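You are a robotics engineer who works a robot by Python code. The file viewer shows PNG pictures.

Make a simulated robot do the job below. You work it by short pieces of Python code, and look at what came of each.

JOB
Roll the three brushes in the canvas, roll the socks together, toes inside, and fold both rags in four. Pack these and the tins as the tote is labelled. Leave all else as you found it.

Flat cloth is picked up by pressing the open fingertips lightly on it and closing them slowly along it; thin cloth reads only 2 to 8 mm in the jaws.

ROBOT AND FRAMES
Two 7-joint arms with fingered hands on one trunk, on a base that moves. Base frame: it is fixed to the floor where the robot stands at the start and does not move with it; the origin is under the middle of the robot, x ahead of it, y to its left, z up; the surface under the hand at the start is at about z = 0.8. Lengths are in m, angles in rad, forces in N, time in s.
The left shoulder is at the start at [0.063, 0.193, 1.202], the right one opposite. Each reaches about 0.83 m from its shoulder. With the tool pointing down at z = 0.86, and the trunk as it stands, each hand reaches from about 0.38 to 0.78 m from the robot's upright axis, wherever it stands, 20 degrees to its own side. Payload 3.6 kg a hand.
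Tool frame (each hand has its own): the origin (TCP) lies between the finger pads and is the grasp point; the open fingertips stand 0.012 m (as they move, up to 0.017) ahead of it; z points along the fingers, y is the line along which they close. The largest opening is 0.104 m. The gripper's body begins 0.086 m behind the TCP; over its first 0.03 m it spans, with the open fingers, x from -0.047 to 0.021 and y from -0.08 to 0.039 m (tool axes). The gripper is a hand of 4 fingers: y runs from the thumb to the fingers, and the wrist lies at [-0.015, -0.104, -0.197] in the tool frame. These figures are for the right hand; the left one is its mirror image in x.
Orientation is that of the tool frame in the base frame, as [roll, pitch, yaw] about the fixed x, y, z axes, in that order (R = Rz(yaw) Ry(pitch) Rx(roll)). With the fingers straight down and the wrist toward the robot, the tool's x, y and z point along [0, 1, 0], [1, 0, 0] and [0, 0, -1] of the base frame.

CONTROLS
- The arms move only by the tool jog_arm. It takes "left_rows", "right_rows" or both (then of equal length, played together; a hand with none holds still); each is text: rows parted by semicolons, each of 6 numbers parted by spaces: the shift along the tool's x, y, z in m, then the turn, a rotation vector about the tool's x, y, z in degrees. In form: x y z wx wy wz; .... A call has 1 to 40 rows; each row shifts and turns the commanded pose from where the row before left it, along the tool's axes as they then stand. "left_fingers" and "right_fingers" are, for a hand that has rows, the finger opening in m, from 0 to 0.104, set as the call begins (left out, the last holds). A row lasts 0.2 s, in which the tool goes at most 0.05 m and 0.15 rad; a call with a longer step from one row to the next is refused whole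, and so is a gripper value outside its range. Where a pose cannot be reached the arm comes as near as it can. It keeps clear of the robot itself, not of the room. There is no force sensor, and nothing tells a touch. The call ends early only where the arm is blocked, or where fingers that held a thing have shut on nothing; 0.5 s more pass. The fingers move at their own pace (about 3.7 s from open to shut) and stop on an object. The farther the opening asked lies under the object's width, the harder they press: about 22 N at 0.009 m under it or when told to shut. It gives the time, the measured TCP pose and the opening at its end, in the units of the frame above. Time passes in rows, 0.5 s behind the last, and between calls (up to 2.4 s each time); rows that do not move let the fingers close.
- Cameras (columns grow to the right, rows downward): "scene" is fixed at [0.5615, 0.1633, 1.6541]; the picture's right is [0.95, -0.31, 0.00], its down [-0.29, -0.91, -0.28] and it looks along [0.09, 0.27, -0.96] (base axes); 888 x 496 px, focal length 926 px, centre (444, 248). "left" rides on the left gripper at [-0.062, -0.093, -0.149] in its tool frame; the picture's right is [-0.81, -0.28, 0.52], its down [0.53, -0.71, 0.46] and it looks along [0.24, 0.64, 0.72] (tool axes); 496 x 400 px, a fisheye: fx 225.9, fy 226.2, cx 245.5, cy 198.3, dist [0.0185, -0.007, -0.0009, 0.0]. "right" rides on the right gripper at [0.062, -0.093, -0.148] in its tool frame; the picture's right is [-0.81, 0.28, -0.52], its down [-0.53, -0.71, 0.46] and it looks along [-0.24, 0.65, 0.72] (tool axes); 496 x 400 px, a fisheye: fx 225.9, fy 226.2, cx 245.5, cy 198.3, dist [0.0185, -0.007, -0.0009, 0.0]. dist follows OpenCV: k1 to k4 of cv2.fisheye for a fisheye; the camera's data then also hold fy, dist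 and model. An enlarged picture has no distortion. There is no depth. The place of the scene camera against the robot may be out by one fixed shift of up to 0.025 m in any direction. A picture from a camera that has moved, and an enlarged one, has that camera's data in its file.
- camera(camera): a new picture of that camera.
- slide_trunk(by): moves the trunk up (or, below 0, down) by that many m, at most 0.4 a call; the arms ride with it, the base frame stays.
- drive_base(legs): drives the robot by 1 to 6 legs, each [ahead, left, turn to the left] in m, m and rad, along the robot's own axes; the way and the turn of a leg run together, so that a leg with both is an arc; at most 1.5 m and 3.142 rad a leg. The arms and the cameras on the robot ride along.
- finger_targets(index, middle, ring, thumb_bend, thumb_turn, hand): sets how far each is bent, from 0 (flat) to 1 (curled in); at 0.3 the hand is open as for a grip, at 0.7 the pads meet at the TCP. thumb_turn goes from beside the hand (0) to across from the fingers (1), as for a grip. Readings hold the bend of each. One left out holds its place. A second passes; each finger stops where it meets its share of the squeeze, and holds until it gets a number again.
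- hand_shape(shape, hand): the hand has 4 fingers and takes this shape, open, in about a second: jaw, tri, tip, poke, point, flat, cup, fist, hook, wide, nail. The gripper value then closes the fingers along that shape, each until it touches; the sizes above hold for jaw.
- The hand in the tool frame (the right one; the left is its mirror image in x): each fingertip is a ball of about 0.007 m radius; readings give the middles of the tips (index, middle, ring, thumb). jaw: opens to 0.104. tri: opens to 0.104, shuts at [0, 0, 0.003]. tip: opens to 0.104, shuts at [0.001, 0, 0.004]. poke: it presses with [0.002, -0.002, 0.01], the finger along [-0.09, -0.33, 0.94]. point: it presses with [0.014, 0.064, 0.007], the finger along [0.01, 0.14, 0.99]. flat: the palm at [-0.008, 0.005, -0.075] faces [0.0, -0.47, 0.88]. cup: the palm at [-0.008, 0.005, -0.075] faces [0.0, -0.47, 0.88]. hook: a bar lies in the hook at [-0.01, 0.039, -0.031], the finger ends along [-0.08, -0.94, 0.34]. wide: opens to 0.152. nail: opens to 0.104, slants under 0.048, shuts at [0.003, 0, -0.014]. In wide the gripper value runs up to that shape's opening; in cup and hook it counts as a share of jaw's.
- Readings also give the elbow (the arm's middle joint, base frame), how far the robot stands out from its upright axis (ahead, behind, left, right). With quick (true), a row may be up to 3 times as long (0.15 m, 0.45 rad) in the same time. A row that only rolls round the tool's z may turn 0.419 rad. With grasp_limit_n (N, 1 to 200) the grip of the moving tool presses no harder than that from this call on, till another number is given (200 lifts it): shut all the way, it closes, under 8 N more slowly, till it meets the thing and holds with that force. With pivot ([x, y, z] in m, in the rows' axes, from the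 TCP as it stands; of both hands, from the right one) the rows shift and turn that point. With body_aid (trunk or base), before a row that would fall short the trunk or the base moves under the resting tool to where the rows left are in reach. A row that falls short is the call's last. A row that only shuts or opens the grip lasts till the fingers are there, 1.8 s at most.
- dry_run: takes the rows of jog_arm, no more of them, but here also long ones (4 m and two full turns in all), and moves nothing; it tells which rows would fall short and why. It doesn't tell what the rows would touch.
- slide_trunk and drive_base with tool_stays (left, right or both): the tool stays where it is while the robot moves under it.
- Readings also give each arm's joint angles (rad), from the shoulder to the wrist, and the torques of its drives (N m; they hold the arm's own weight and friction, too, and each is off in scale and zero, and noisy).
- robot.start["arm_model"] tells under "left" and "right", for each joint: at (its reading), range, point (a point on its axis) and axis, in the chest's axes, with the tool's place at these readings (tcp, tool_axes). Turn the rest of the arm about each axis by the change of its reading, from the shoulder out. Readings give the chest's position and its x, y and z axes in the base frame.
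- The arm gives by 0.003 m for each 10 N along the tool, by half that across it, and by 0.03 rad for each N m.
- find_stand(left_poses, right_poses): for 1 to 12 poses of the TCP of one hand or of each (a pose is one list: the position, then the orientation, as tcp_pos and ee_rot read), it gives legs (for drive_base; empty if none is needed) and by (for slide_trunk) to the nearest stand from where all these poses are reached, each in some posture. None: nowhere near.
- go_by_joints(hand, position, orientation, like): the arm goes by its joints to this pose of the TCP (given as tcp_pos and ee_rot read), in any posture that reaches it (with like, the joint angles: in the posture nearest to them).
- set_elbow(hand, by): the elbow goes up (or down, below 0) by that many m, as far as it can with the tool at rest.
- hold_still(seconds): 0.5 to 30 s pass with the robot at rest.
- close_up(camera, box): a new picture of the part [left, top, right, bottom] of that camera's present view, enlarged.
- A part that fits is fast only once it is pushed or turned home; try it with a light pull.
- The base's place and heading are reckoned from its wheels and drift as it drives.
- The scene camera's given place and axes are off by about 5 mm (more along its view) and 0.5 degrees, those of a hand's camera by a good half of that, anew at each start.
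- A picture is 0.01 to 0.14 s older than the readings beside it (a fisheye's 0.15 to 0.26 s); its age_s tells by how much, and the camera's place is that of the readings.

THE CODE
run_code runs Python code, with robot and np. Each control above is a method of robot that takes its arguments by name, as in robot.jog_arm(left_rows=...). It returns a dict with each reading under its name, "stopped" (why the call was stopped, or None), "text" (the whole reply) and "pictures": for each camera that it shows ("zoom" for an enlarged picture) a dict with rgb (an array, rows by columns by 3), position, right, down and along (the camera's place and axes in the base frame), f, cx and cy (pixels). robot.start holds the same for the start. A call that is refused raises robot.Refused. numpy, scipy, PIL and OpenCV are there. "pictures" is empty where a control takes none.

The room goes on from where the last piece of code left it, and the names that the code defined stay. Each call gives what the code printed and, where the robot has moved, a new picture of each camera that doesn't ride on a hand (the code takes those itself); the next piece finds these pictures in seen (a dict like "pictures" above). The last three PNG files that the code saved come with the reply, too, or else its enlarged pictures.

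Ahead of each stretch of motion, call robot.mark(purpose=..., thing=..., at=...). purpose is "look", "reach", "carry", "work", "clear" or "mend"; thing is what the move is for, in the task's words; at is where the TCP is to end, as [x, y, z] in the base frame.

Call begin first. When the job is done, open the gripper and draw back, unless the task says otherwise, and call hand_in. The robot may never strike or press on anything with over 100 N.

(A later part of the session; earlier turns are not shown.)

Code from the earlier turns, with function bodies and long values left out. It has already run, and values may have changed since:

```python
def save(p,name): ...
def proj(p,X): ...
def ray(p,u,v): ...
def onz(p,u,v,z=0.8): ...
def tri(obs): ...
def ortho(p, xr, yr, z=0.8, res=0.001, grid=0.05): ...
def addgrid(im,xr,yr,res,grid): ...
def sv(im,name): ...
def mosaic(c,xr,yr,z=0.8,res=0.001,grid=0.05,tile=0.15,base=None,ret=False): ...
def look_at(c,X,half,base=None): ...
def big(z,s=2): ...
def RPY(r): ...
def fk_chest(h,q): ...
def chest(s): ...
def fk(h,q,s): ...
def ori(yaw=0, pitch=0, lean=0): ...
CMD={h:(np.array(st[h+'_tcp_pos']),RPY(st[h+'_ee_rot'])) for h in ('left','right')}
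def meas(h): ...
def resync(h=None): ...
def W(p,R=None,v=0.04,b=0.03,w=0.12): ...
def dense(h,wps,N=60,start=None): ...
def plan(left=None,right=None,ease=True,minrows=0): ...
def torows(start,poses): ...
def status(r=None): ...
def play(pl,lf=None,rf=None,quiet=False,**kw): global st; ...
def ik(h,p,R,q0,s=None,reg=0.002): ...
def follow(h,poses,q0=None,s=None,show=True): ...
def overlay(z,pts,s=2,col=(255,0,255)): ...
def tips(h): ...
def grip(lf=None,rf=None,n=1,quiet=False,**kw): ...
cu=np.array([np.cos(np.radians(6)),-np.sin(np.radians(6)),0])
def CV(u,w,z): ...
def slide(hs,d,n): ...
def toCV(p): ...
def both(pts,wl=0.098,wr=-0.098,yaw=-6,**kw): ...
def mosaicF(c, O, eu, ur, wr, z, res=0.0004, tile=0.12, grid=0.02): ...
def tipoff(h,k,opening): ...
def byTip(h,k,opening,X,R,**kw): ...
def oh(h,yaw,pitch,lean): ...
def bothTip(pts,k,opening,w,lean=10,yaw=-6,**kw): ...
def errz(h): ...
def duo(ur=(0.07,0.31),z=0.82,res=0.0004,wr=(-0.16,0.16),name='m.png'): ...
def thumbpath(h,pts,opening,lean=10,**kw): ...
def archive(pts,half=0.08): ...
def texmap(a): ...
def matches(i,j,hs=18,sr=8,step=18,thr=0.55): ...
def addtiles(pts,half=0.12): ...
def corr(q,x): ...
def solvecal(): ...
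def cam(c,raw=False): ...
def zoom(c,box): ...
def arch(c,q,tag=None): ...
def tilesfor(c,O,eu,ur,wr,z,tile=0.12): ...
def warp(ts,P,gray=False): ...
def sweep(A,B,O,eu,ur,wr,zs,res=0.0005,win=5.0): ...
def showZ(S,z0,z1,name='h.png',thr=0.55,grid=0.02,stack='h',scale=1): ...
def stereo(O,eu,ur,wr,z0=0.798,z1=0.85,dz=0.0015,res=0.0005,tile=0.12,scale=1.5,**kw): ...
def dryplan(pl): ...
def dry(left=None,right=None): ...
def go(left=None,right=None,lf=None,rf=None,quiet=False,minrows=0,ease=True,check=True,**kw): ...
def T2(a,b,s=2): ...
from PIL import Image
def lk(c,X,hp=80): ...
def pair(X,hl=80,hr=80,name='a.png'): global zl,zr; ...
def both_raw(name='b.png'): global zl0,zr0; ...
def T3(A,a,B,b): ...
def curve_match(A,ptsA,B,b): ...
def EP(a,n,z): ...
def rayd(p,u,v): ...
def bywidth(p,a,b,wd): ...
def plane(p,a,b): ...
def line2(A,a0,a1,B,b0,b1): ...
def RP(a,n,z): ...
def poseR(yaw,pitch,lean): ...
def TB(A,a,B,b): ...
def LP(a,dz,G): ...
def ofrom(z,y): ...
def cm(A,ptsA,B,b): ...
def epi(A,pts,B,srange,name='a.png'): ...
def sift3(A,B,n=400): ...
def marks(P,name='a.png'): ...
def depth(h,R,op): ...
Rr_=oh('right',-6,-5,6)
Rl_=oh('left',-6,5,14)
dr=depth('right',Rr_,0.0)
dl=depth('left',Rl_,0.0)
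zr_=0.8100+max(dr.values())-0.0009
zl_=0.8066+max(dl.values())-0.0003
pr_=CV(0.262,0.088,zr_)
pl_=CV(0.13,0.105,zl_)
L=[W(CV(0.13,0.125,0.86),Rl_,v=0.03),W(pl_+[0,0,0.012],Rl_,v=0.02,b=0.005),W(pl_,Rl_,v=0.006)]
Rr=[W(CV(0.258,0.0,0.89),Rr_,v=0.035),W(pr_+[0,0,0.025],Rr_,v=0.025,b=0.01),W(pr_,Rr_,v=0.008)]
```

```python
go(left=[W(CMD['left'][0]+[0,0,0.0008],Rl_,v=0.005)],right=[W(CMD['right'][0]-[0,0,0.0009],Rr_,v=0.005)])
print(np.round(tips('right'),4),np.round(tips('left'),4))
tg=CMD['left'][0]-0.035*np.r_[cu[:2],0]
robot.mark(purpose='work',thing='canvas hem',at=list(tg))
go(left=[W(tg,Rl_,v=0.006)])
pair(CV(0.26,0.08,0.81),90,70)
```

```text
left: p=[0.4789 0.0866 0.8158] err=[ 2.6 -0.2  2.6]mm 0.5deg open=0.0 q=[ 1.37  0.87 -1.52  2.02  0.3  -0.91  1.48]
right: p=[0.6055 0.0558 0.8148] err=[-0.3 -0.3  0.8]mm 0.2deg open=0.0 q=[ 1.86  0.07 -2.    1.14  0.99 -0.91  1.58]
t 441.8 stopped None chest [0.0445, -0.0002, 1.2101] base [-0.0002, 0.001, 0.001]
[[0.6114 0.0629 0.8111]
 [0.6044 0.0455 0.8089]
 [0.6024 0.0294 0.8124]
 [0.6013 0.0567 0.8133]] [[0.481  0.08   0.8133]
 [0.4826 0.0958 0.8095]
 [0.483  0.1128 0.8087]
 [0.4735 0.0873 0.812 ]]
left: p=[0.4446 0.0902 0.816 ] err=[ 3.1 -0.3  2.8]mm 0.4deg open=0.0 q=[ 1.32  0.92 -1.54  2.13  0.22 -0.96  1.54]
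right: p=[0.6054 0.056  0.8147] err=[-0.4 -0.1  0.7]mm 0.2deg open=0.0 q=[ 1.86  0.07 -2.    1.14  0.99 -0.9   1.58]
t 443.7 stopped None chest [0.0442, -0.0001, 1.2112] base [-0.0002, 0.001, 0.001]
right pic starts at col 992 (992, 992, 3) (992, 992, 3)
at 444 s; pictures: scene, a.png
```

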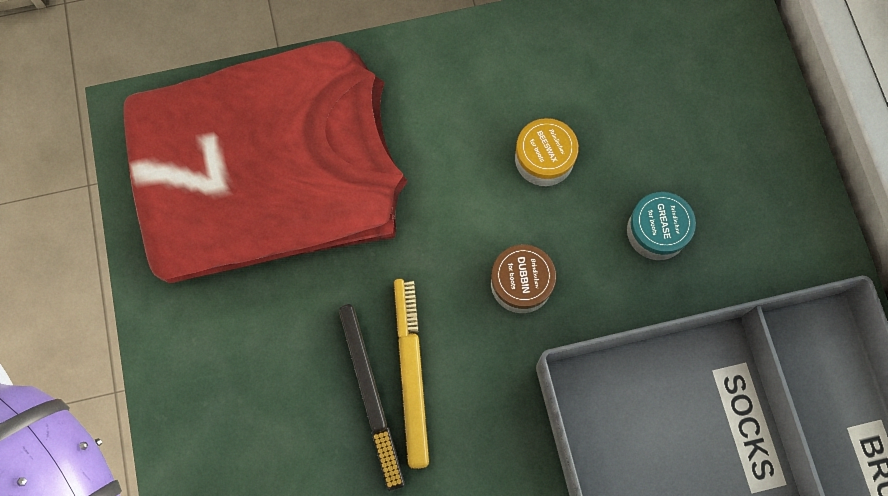

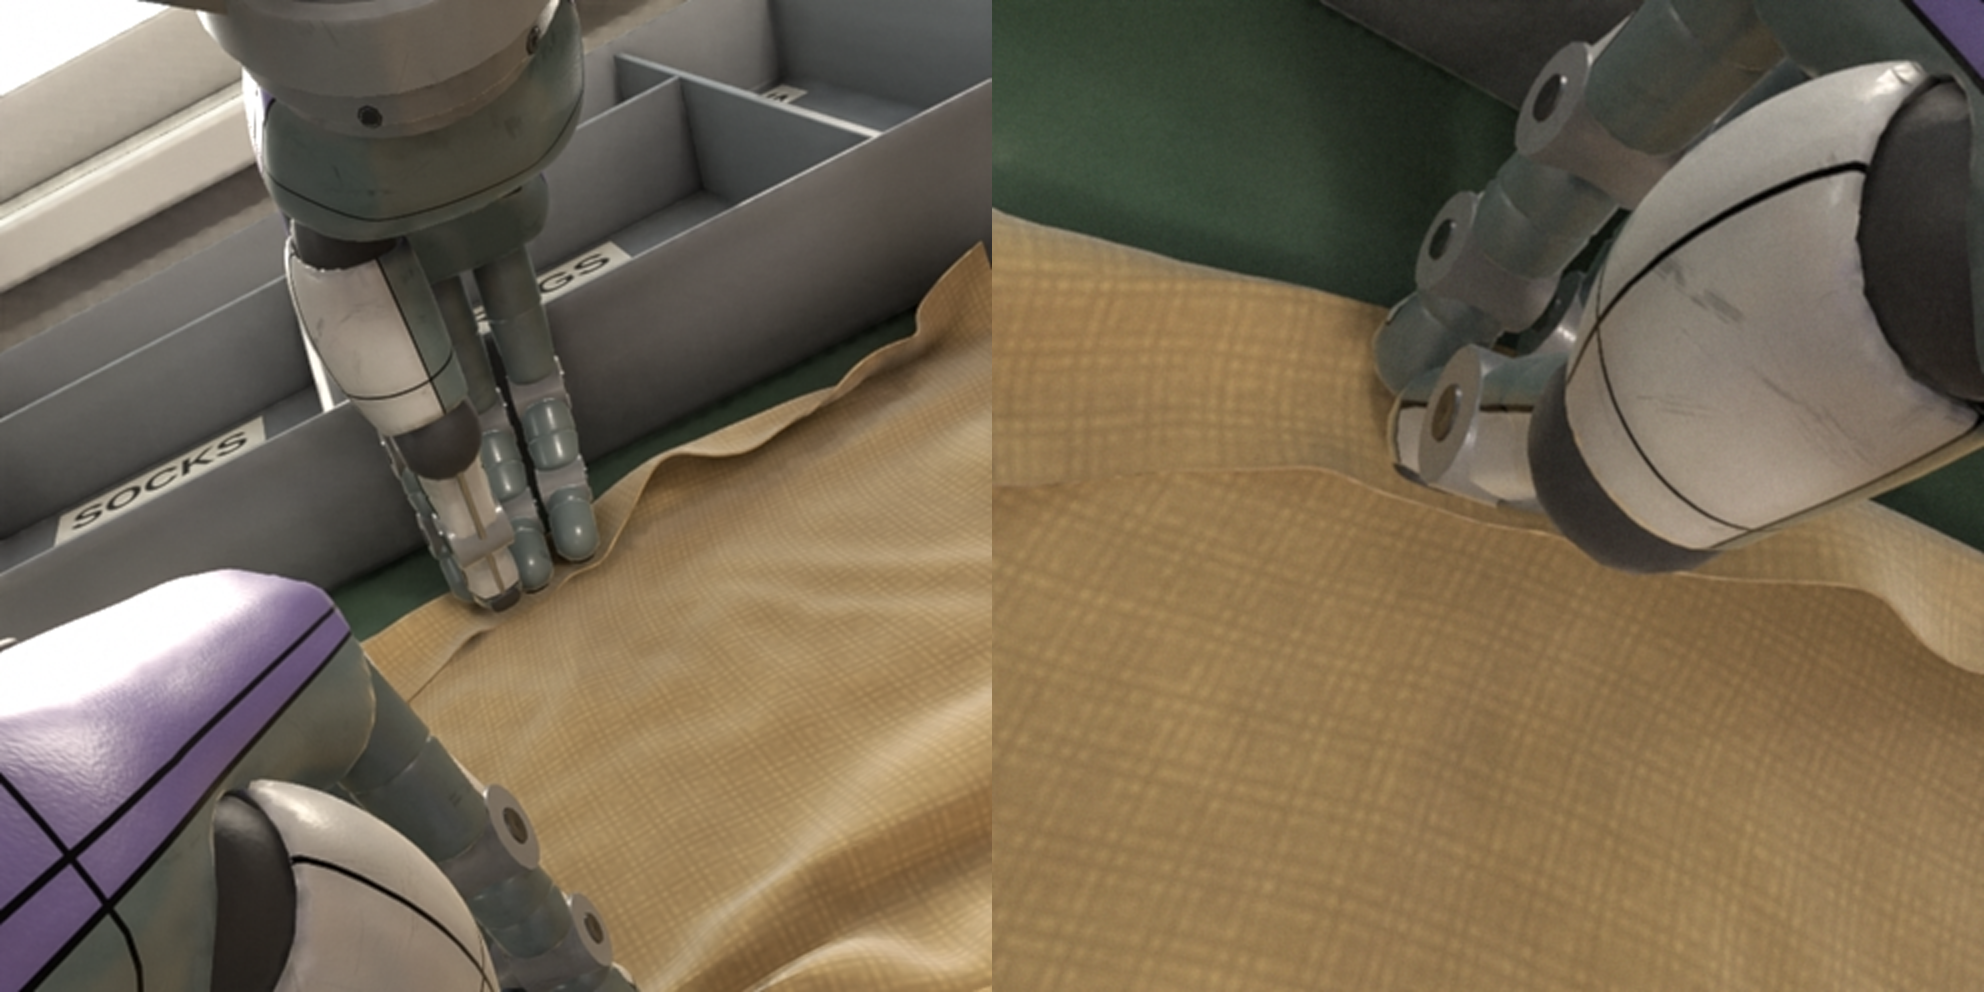

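```python
duo(ur=(0.0,0.33),z=0.805,res=0.0004,wr=(-0.18,0.2))
```

```text
at 452 s; pictures: m.png
```

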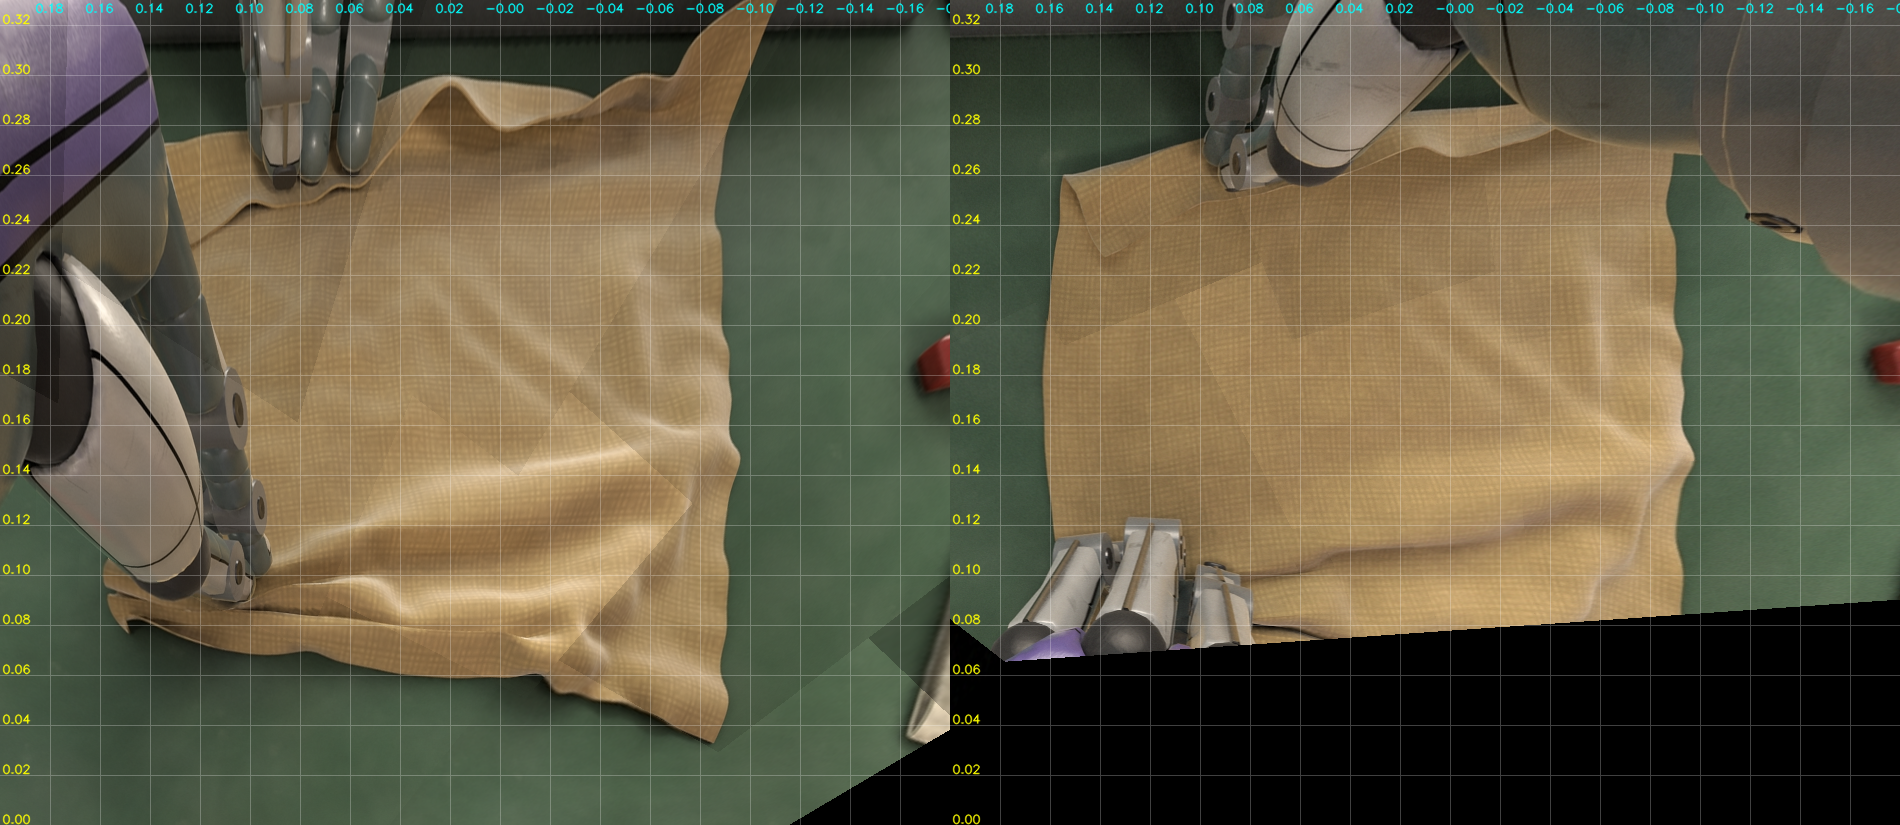

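```python
Rl_=oh('left',-6,-10,2); dl=depth('left',Rl_,0.0); print(dl)
zb=0.8068
P0=byTip('left','middle',0.0,CV(0.0775,0.10,zb),Rl_)['p']
L=[W(CMD['left'][0]+[0.002,0,0.028],CMD['left'][1],v=0.015,b=0.008),W(P0+[-0.002,0,0.028],Rl_,v=0.015,b=0.008),W(P0,Rl_,v=0.008)]
Rr=[W(CMD['right'][0]-[0,0,0.001],Rr_,v=0.005)]
robot.mark(purpose='mend',thing='canvas near edge',at=list(P0))
go(left=L,right=Rr)
print(np.round(tips('right'),4),np.round(tips('left'),4))
tg=P0-0.045*np.r_[cu[:2],0]
robot.mark(purpose='work',thing='canvas hem',at=list(tg))
go(left=[W(tg,Rl_,v=0.007)])
duo(ur=(-0.02,0.33),z=0.805,res=0.0004,wr=(-0.18,0.2))
```

```text
{'index': 0.005, 'middle': 0.0056, 'ring': 0.0023, 'thumb': 0.0017}
left: p=[0.4166 0.0767 0.8128] err=[ 0.8 -0.5  0.4]mm 0.2deg open=0.0 q=[ 1.47  0.74 -1.58  2.1   0.57 -1.31  1.39]
right: p=[0.6055 0.056  0.8142] err=[-0.3 -0.1  1.2]mm 0.1deg open=0.0 q=[ 1.86  0.07 -2.    1.14  0.98 -0.9   1.58]
t 453.9 stopped None chest [0.0442, 0.0, 1.211] base [-0.0002, 0.001, 0.001]
[[0.6114 0.0631 0.8104]
 [0.6044 0.0457 0.8083]
 [0.6024 0.0296 0.8119]
 [0.6013 0.0569 0.8127]] [[0.4156 0.0705 0.8097]
 [0.4183 0.0871 0.8091]
 [0.419  0.1051 0.8116]
 [0.4098 0.0783 0.8103]]
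left: p=[0.372  0.0817 0.8122] err=[ 0.9 -0.3 -0.2]mm 0.2deg open=0.0 q=[ 1.43  0.79 -1.63  2.25  0.49 -1.38  1.48]
right: p=[0.6055 0.056  0.814 ] err=[-0.3 -0.1  1. ]mm 0.1deg open=0.0 q=[ 1.86  0.07 -2.    1.14  0.98 -0.91  1.58]
t 456.1 stopped None chest [0.0445, 0.0, 1.2105] base [-0.0002, 0.001, 0.001]
at 461 s; pictures: scene, m.png
```

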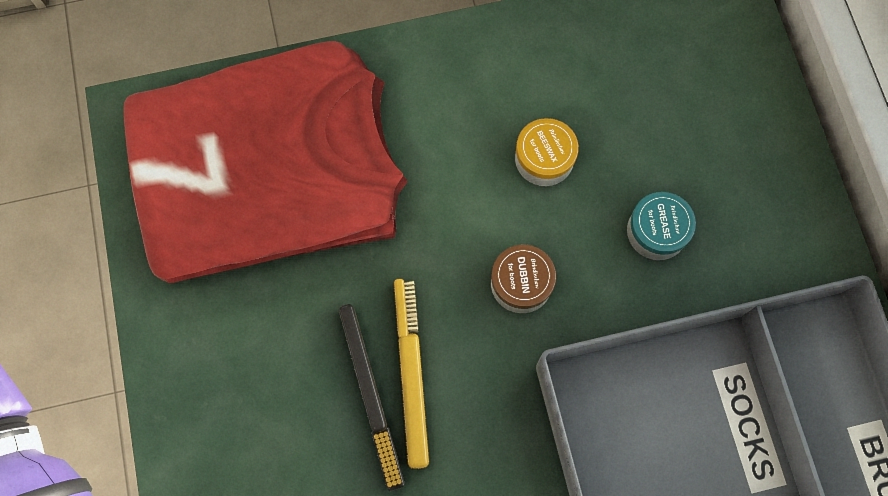

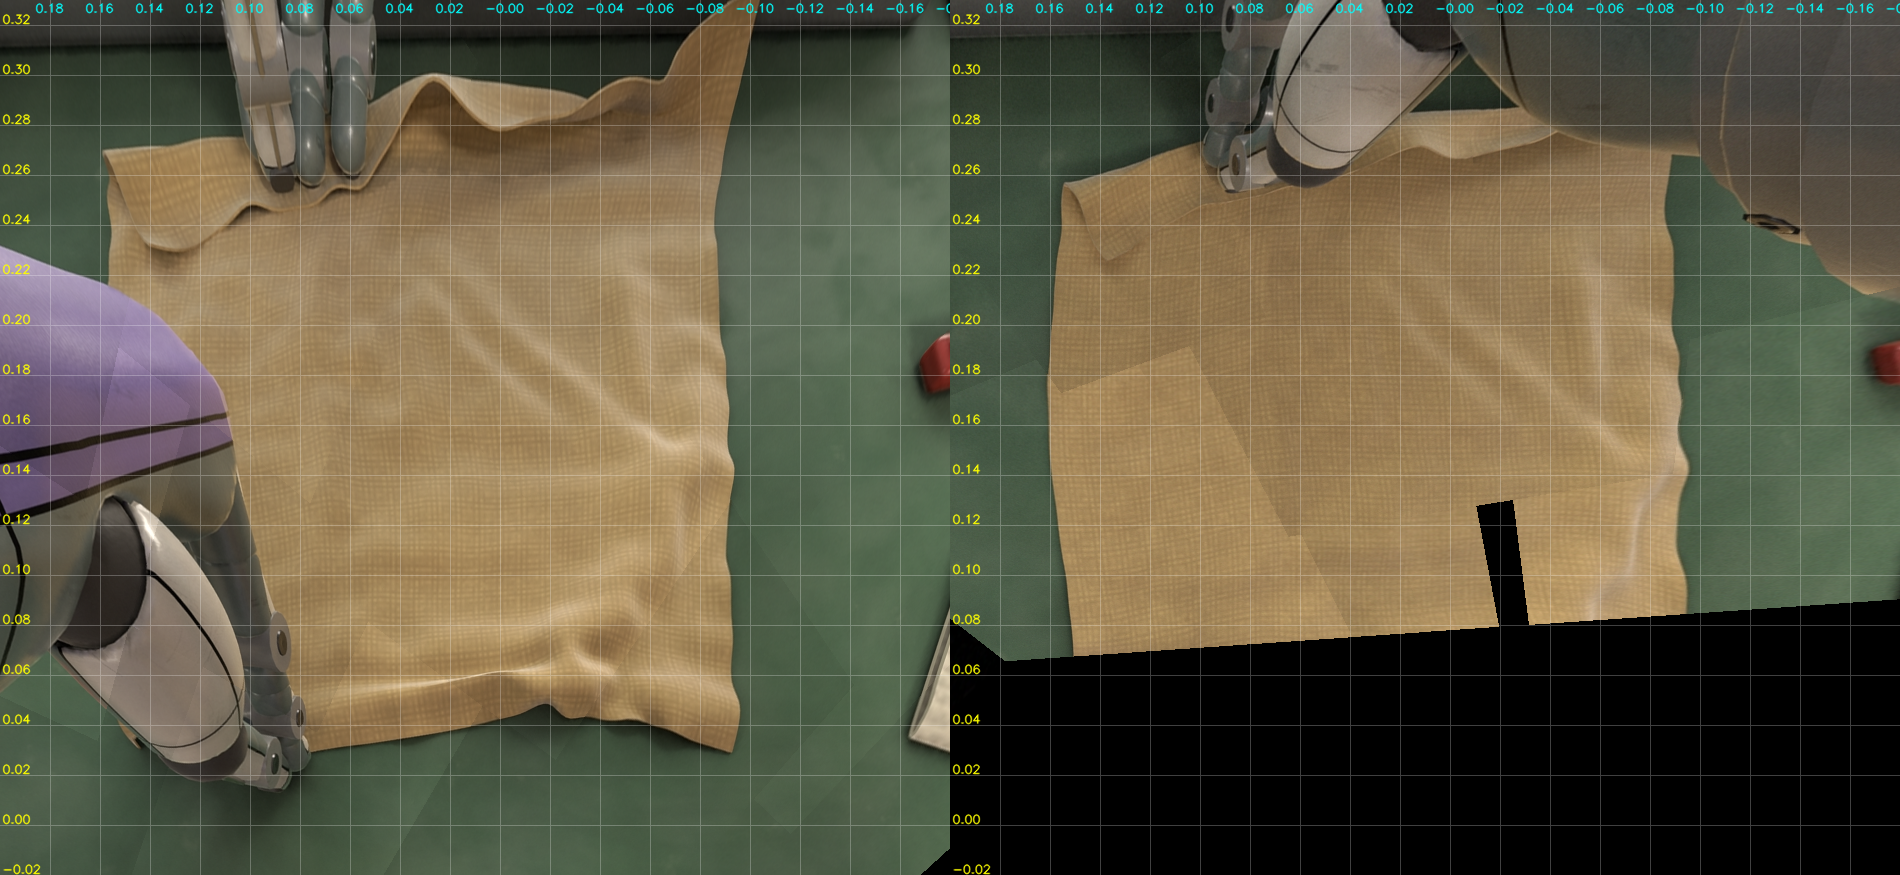

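```python
cu3=np.r_[cu[:2],0]
p0=CMD['left'][0]; Rl2=oh('left',-6,-14,2)
P1=byTip('left','middle',0.0,CV(0.040,0.10,0.8045),Rl2)['p']
L=[W(p0+[0,0,0.007]+0.003*cu3,Rl_,v=0.008,b=0.002),W(P1+[0,0,0.008],Rl2,v=0.008,b=0.002),W(P1,Rl2,v=0.006)]
tg=P1-0.044*cu3
if dry(L+[W(tg,Rl2)],None):
    robot.mark(purpose='work',thing='canvas hem',at=list(tg))
    go(left=L)
    go(left=[W(tg,Rl2,v=0.006)],right=[W(CMD['right'][0]+0.006*cu3,Rr_,v=0.006)])
    duo(ur=(-0.04,0.33),z=0.805,res=0.0004,wr=(-0.18,0.2))
```

```text
left: p=[0.3808 0.0804 0.8123] err=[ 1.9 -0.7  1.7]mm 0.3deg open=0.0 q=[ 1.46  0.77 -1.6   2.18  0.61 -1.36  1.42]
right: p=[0.6055 0.056  0.8139] err=[-0.3 -0.1  0.9]mm 0.1deg open=0.0 q=[ 1.86  0.07 -2.    1.14  0.98 -0.9   1.58]
t 464.8 stopped None chest [0.0445, 0.0, 1.2105] base [-0.0002, 0.001, 0.001]
left: p=[0.3386 0.0855 0.8129] err=[ 3.4 -0.2  2.3]mm 0.3deg open=0.0 q=[ 1.4   0.81 -1.62  2.32  0.52 -1.43  1.49]
right: p=[0.6116 0.0557 0.8141] err=[-0.1  0.2  1.1]mm 0.2deg open=0.0 q=[ 1.85  0.06 -1.99  1.1   1.   -0.9   1.55]
t 467.1 stopped None chest [0.0445, 0.0, 1.2105] base [-0.0002, 0.001, 0.001]
at 474 s; pictures: scene, m.png
```

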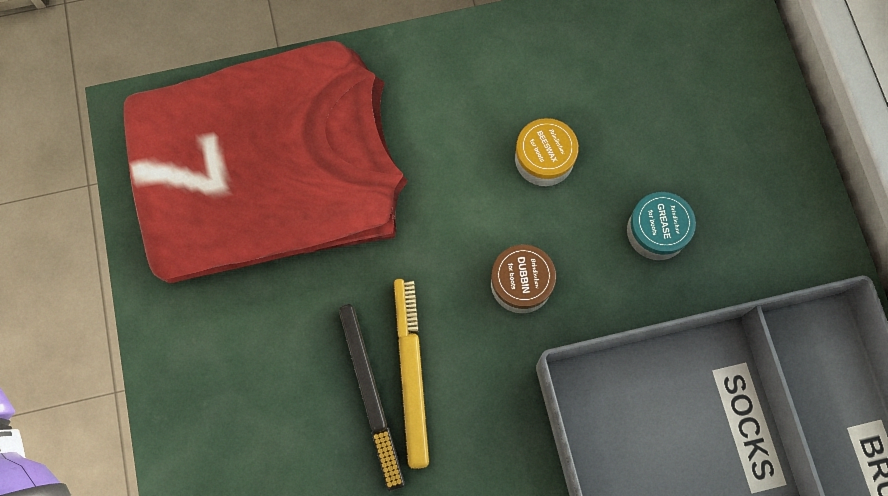

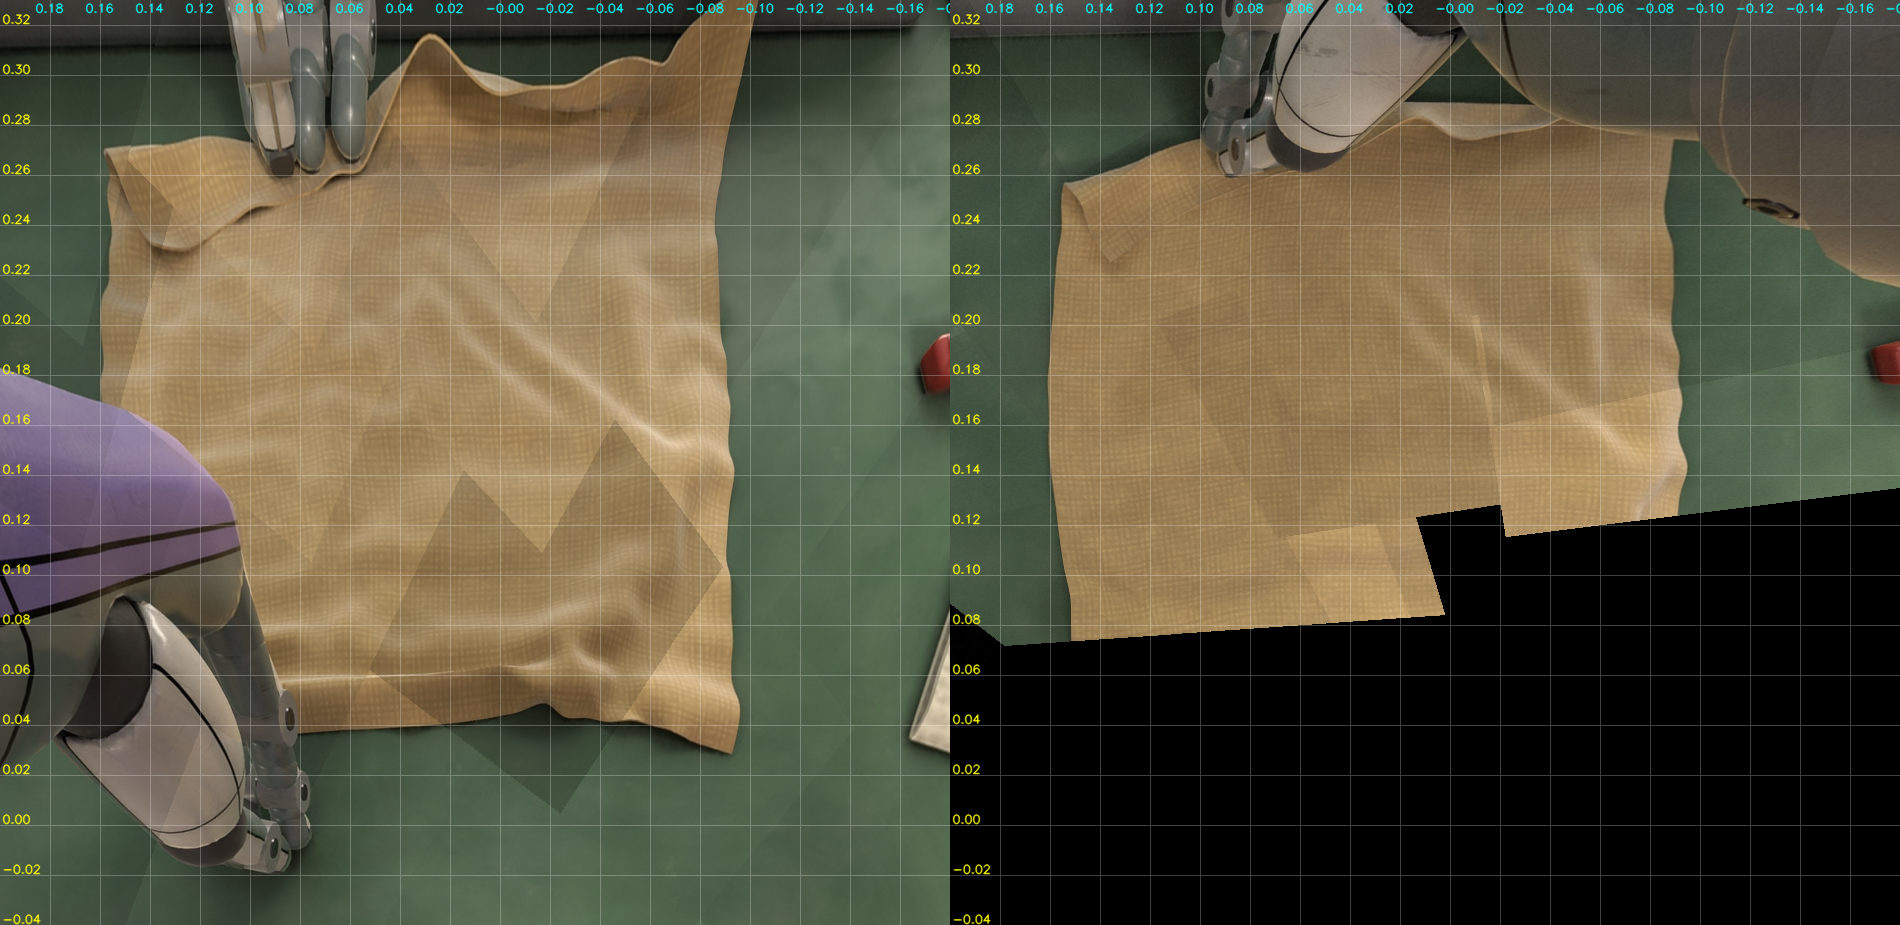

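```python
L=[W(CMD['left'][0]+[0.003,0.005,0.04],CMD['left'][1],v=0.025),W([0.50,0.27,0.885],oh('left',-5,0,0),v=0.04)]
Rr=[W(CMD['right'][0]+[0.0,0,0.05],Rr_,v=0.025),W([0.55,-0.10,0.90],oh('right',-5,0,0),v=0.045),W([0.51,-0.27,0.885],oh('right',-5,0,0),v=0.04)]
robot.mark(purpose='reach',thing='brushes',at=[0.51,-0.27,0.885])
go(left=L,right=Rr,lf=0.034,rf=0.036)
st=robot.hold_still(seconds=0.5)
a=mosaicF('left',np.array([0,0,0]),np.array([1,0,0]),(0.46,0.66),(0.16,0.40),0.813,res=0.0003)
b=mosaicF('right',np.array([0,0,0]),np.array([1,0,0]),(0.44,0.64),(-0.40,-0.16),0.813,res=0.0003)
h=min(a.shape[0],b.shape[0]); sv(np.hstack([a[:h],b[:h]]),'m.png')
zl=lk('left',[0.56,0.28,0.81],100); zr=lk('right',[0.53,-0.28,0.81],100)
Image.fromarray(np.hstack([np.array(big(zl))[...,:3],np.array(big(zr))[...,:3]]).astype(np.uint8)).save('a.png')
```

```text
left: p=[0.501  0.2708 0.8856] err=[1.  0.8 0.6]mm 0.3deg open=0.033 q=[ 1.6   1.23 -1.49  2.01  0.79 -0.92  0.96]
right: p=[ 0.5099 -0.2704  0.886 ] err=[-0.1 -0.4  1. ]mm 0.2deg open=0.0365 q=[ 2.14  1.13 -2.13  2.01  0.72 -0.89  1.38]
t 476.5 stopped None chest [0.0446, 0.0, 1.21] base [-0.0002, 0.001, 0.001]
at 477 s; pictures: scene, m.png, a.png
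```

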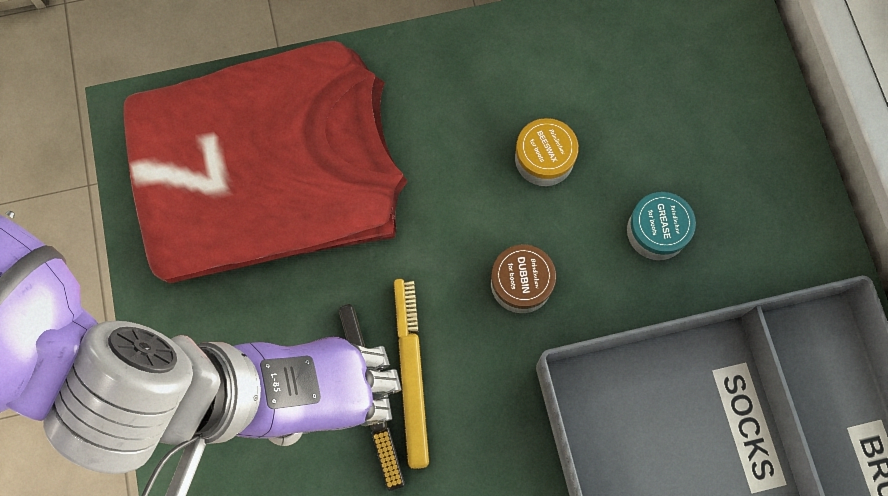

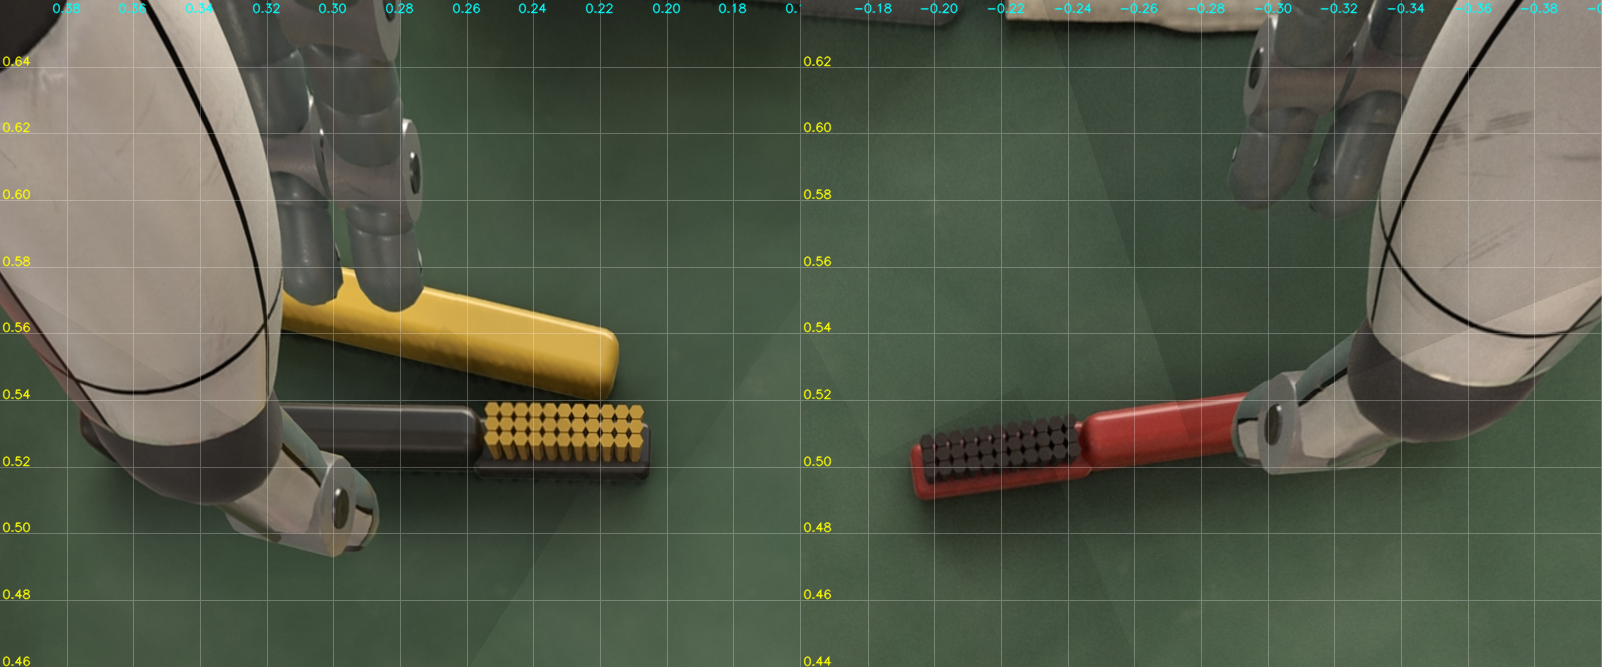

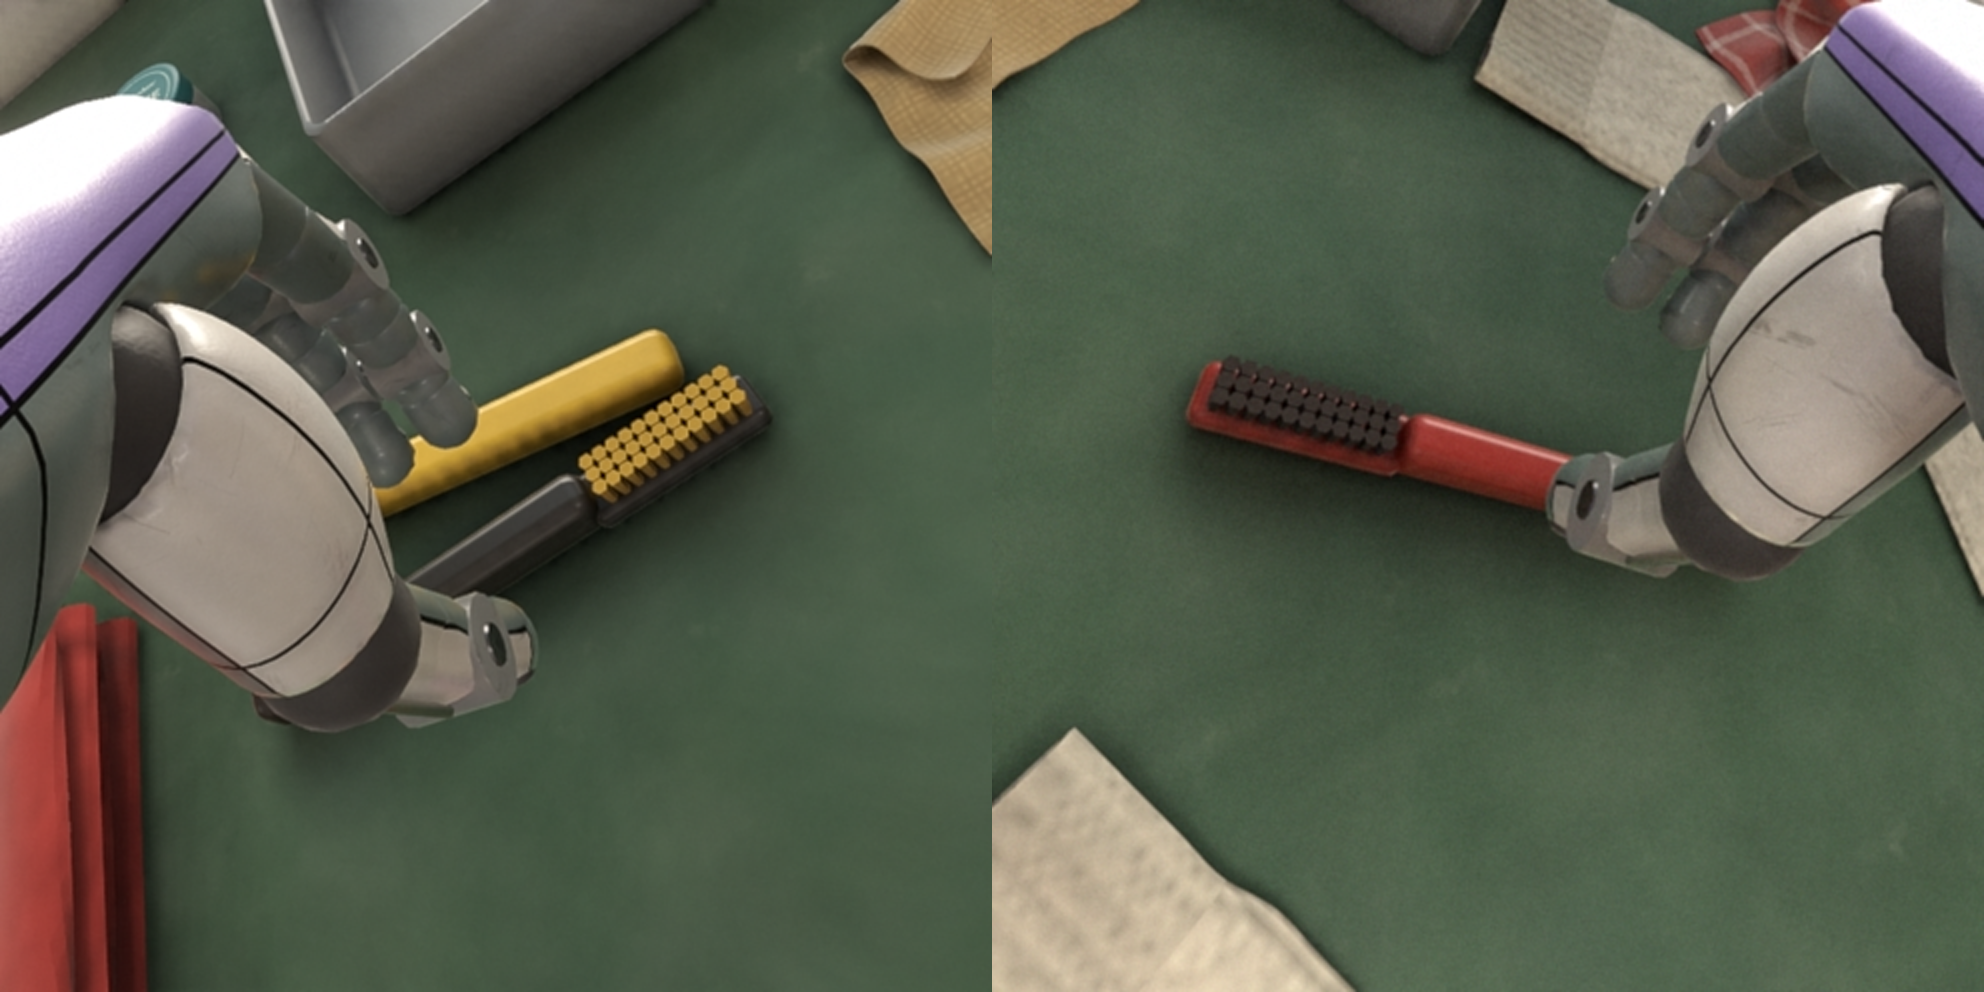

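```python
Rl_=oh('left',-7,0,0); Rr_=oh('right',8,0,0)
pl_=np.array([0.553,0.293,0.8128]); pr_=np.array([0.5135,-0.277,0.8165])
robot.mark(purpose='reach',thing='brushes',at=list(pl_))
go(left=[W(pl_+[0,0,0.03],Rl_,v=0.012)],right=[W(pr_+[0,0,0.03],Rr_,v=0.012)],lf=0.074,rf=0.034)
print(st['left_fingertips'],st['right_fingertips'])
a=mosaicF('left',np.array([0,0,0]),np.array([1,0,0]),(0.46,0.66),(0.16,0.40),0.813,res=0.0003)
b=mosaicF('right',np.array([0,0,0]),np.array([1,0,0]),(0.44,0.64),(-0.40,-0.16),0.813,res=0.0003)
h=min(a.shape[0],b.shape[0]); sv(np.hstack([a[:h],b[:h]]),'m.png')
```

```text
left: p=[0.5534 0.2934 0.8431] err=[0.4 0.4 0.3]mm 0.4deg open=0.0769 q=[ 1.57  1.1  -1.51  1.7   0.87 -0.75  0.76]
right: p=[ 0.513  -0.2775  0.8477] err=[-0.5 -0.5  1.2]mm 0.3deg open=0.0351 q=[ 2.04  1.13 -2.13  1.89  0.73 -0.64  1.12]
t 478.8 stopped None chest [0.0445, 0.0, 1.2102] base [-0.0002, 0.001, 0.001]
[[-0.0067, 0.0437, 0.0041], [0.0112, 0.0439, 0.0034], [0.0283, 0.0436, 0.0002], [-0.0002, -0.0443, 0.0032]] [[0.0061, 0.0243, 0.0032], [-0.011, 0.0236, 0.0044], [-0.0269, 0.0248, 0.0], [-0.0003, -0.0248, 0.0035]]
at 479 s; pictures: scene, m.png
```

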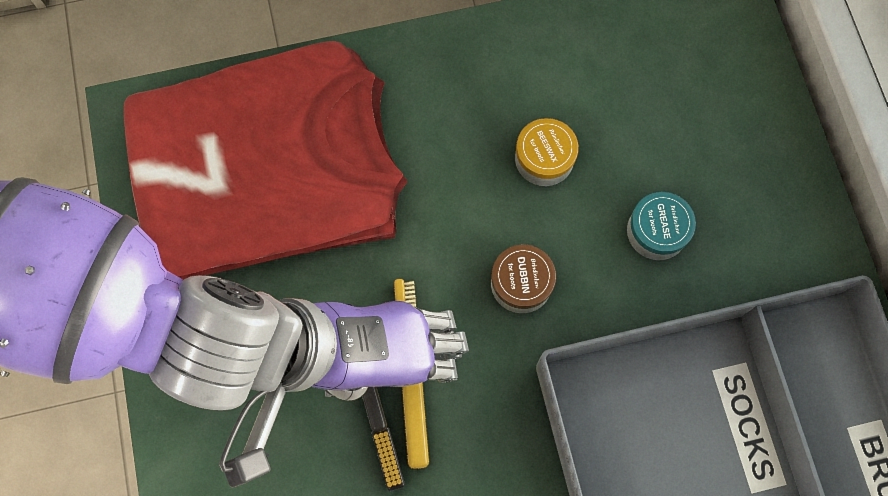

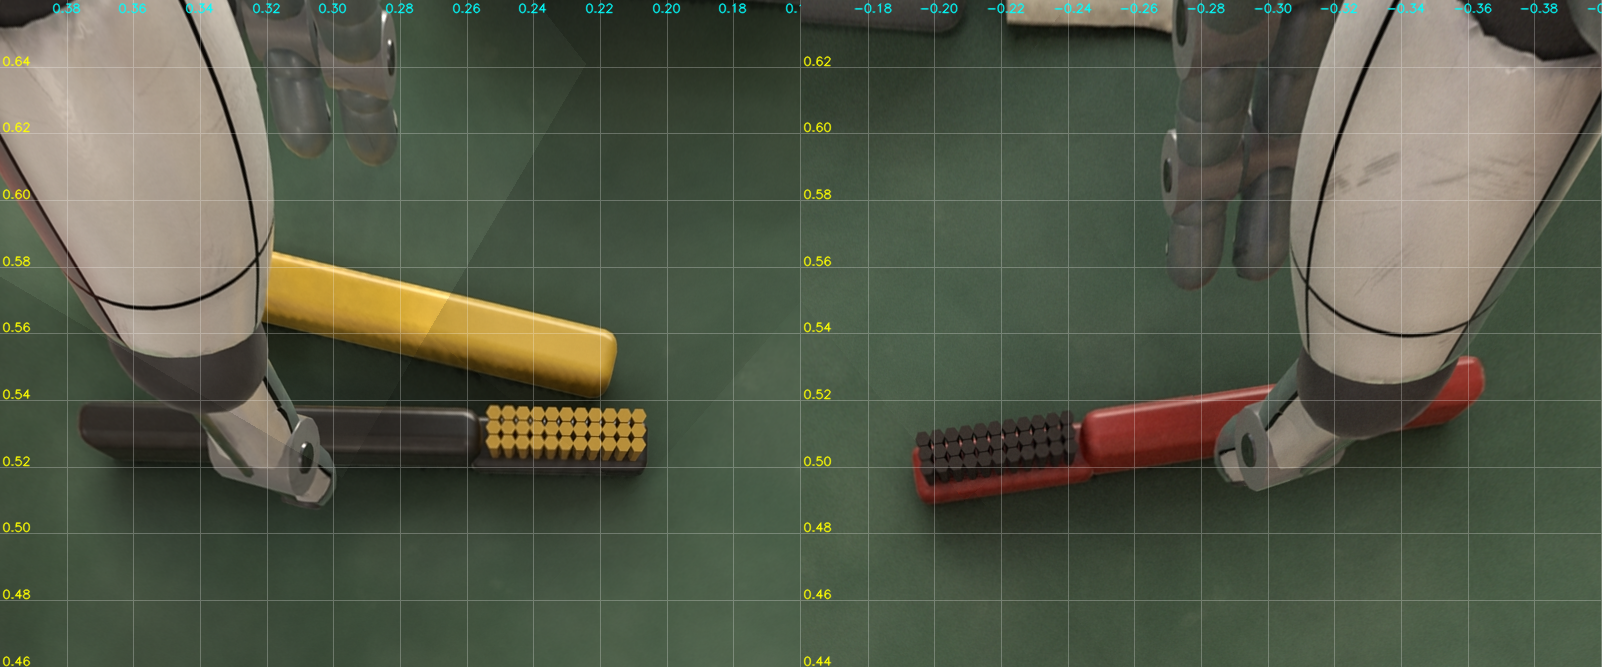

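```python
pl_=np.array([0.553,0.293,0.8122]); pr_=np.array([0.514,-0.277,0.8152])
go(left=[W(pl_,Rl_,v=0.012)],right=[W(pr_,Rr_,v=0.012)])
robot.mark(purpose='work',thing='brushes',at=list(pl_))
grip(lf=0.0,rf=0.0,n=2,grasp_limit_n=10)
print(st['left_fingertips'],st['right_fingertips'])
a=mosaicF('left',np.array([0,0,0]),np.array([1,0,0]),(0.46,0.66),(0.16,0.40),0.813,res=0.0003)
b=mosaicF('right',np.array([0,0,0]),np.array([1,0,0]),(0.44,0.64),(-0.40,-0.16),0.813,res=0.0003)
h=min(a.shape[0],b.shape[0]); sv(np.hstack([a[:h],b[:h]]),'m.png')
```

```text
left: p=[0.5539 0.2939 0.8129] err=[0.9 0.9 0.7]mm 0.4deg open=0.0769 q=[ 1.54  1.07 -1.56  1.64  0.82 -0.68  0.8 ]
right: p=[ 0.514  -0.2768  0.8167] err=[0.  0.2 1.5]mm 0.3deg open=0.0351 q=[ 1.93  1.09 -2.1   1.83  0.64 -0.6   1.19]
t 479.9 stopped None chest [0.0446, 0.0, 1.2102] base [-0.0002, 0.001, 0.001]
left: p=[0.5538 0.2939 0.813 ] err=[0.8 0.9 0.8]mm 0.3deg open=0.0248 q=[ 1.54  1.07 -1.56  1.64  0.82 -0.68  0.8 ]
right: p=[ 0.514  -0.2768  0.8169] err=[0.  0.2 1.7]mm 0.3deg open=0.0088 q=[ 1.94  1.09 -2.1   1.83  0.64 -0.6   1.19]
t 485.2 stopped None chest [0.0446, -0.0001, 1.2102] base [-0.0002, 0.001, 0.001]
[[-0.006, 0.0167, 0.004], [0.0111, 0.0161, 0.0043], [0.0277, 0.0154, 0.0015], [-0.0004, -0.0261, 0.0032]] [[0.0061, 0.0098, 0.0033], [-0.0102, 0.0087, 0.0044], [-0.0272, 0.0087, 0.0001], [0.001, -0.0136, 0.0033]]
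at 487 s; pictures: scene, m.png
```

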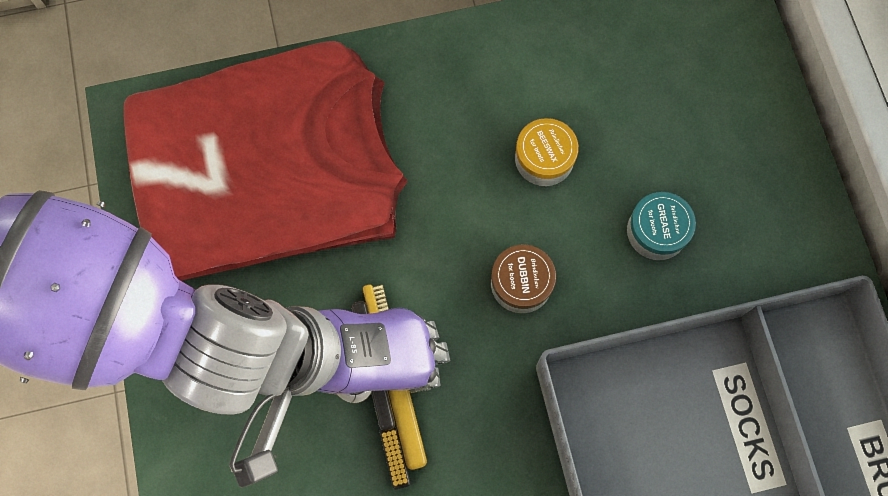

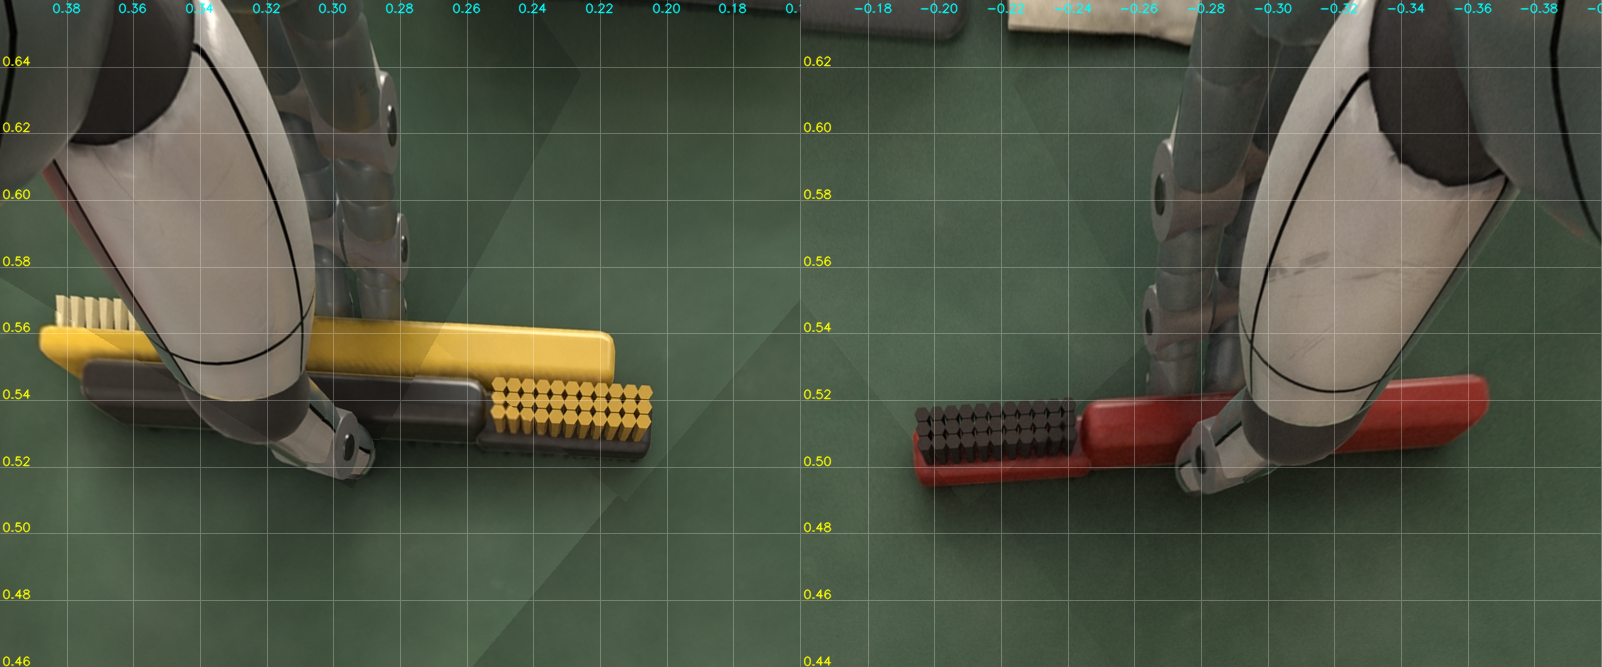

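```python
Rl_=oh('left',-8,0,0); Rr_=oh('right',0.2,0,0)
pl_=CV(0.143,0.034,0.8145)
L=[W(CMD['left'][0]+[0,0,0.035],None,v=0.02,b=0.02),W(pl_+[0,0.01,0.04],Rl_,v=0.035,b=0.02),W(pl_+[0,0,0.010],Rl_,v=0.012)]
L[0]['R']=CMD['left'][1]
Rr=[W(CMD['right'][0]+[0,0,0.04],CMD['right'][1],v=0.02,b=0.02),W(CV(0.14,-0.19,0.885),Rr_,v=0.02)]
robot.mark(purpose='carry',thing='brushes',at=list(pl_))
go(left=L,right=Rr)
duo(ur=(0.0,0.33),z=0.808,res=0.0004,wr=(-0.18,0.2))
```

```text
left: p=[0.4825 0.0154 0.8239] err=[ 0.7  0.5 -0.6]mm 0.4deg open=0.0233 q=[ 1.49  0.52 -1.56  1.91  0.43 -1.32  1.38]
right: p=[ 0.4547 -0.2073  0.8869] err=[-0.7  0.3  1.9]mm 0.2deg open=0.0095 q=[ 2.01  1.11 -2.02  2.25  0.58 -1.07  1.48]
t 490.3 stopped None chest [0.0446, 0.0, 1.2103] base [-0.0002, 0.001, 0.001]
at 496 s; pictures: scene, m.png
```

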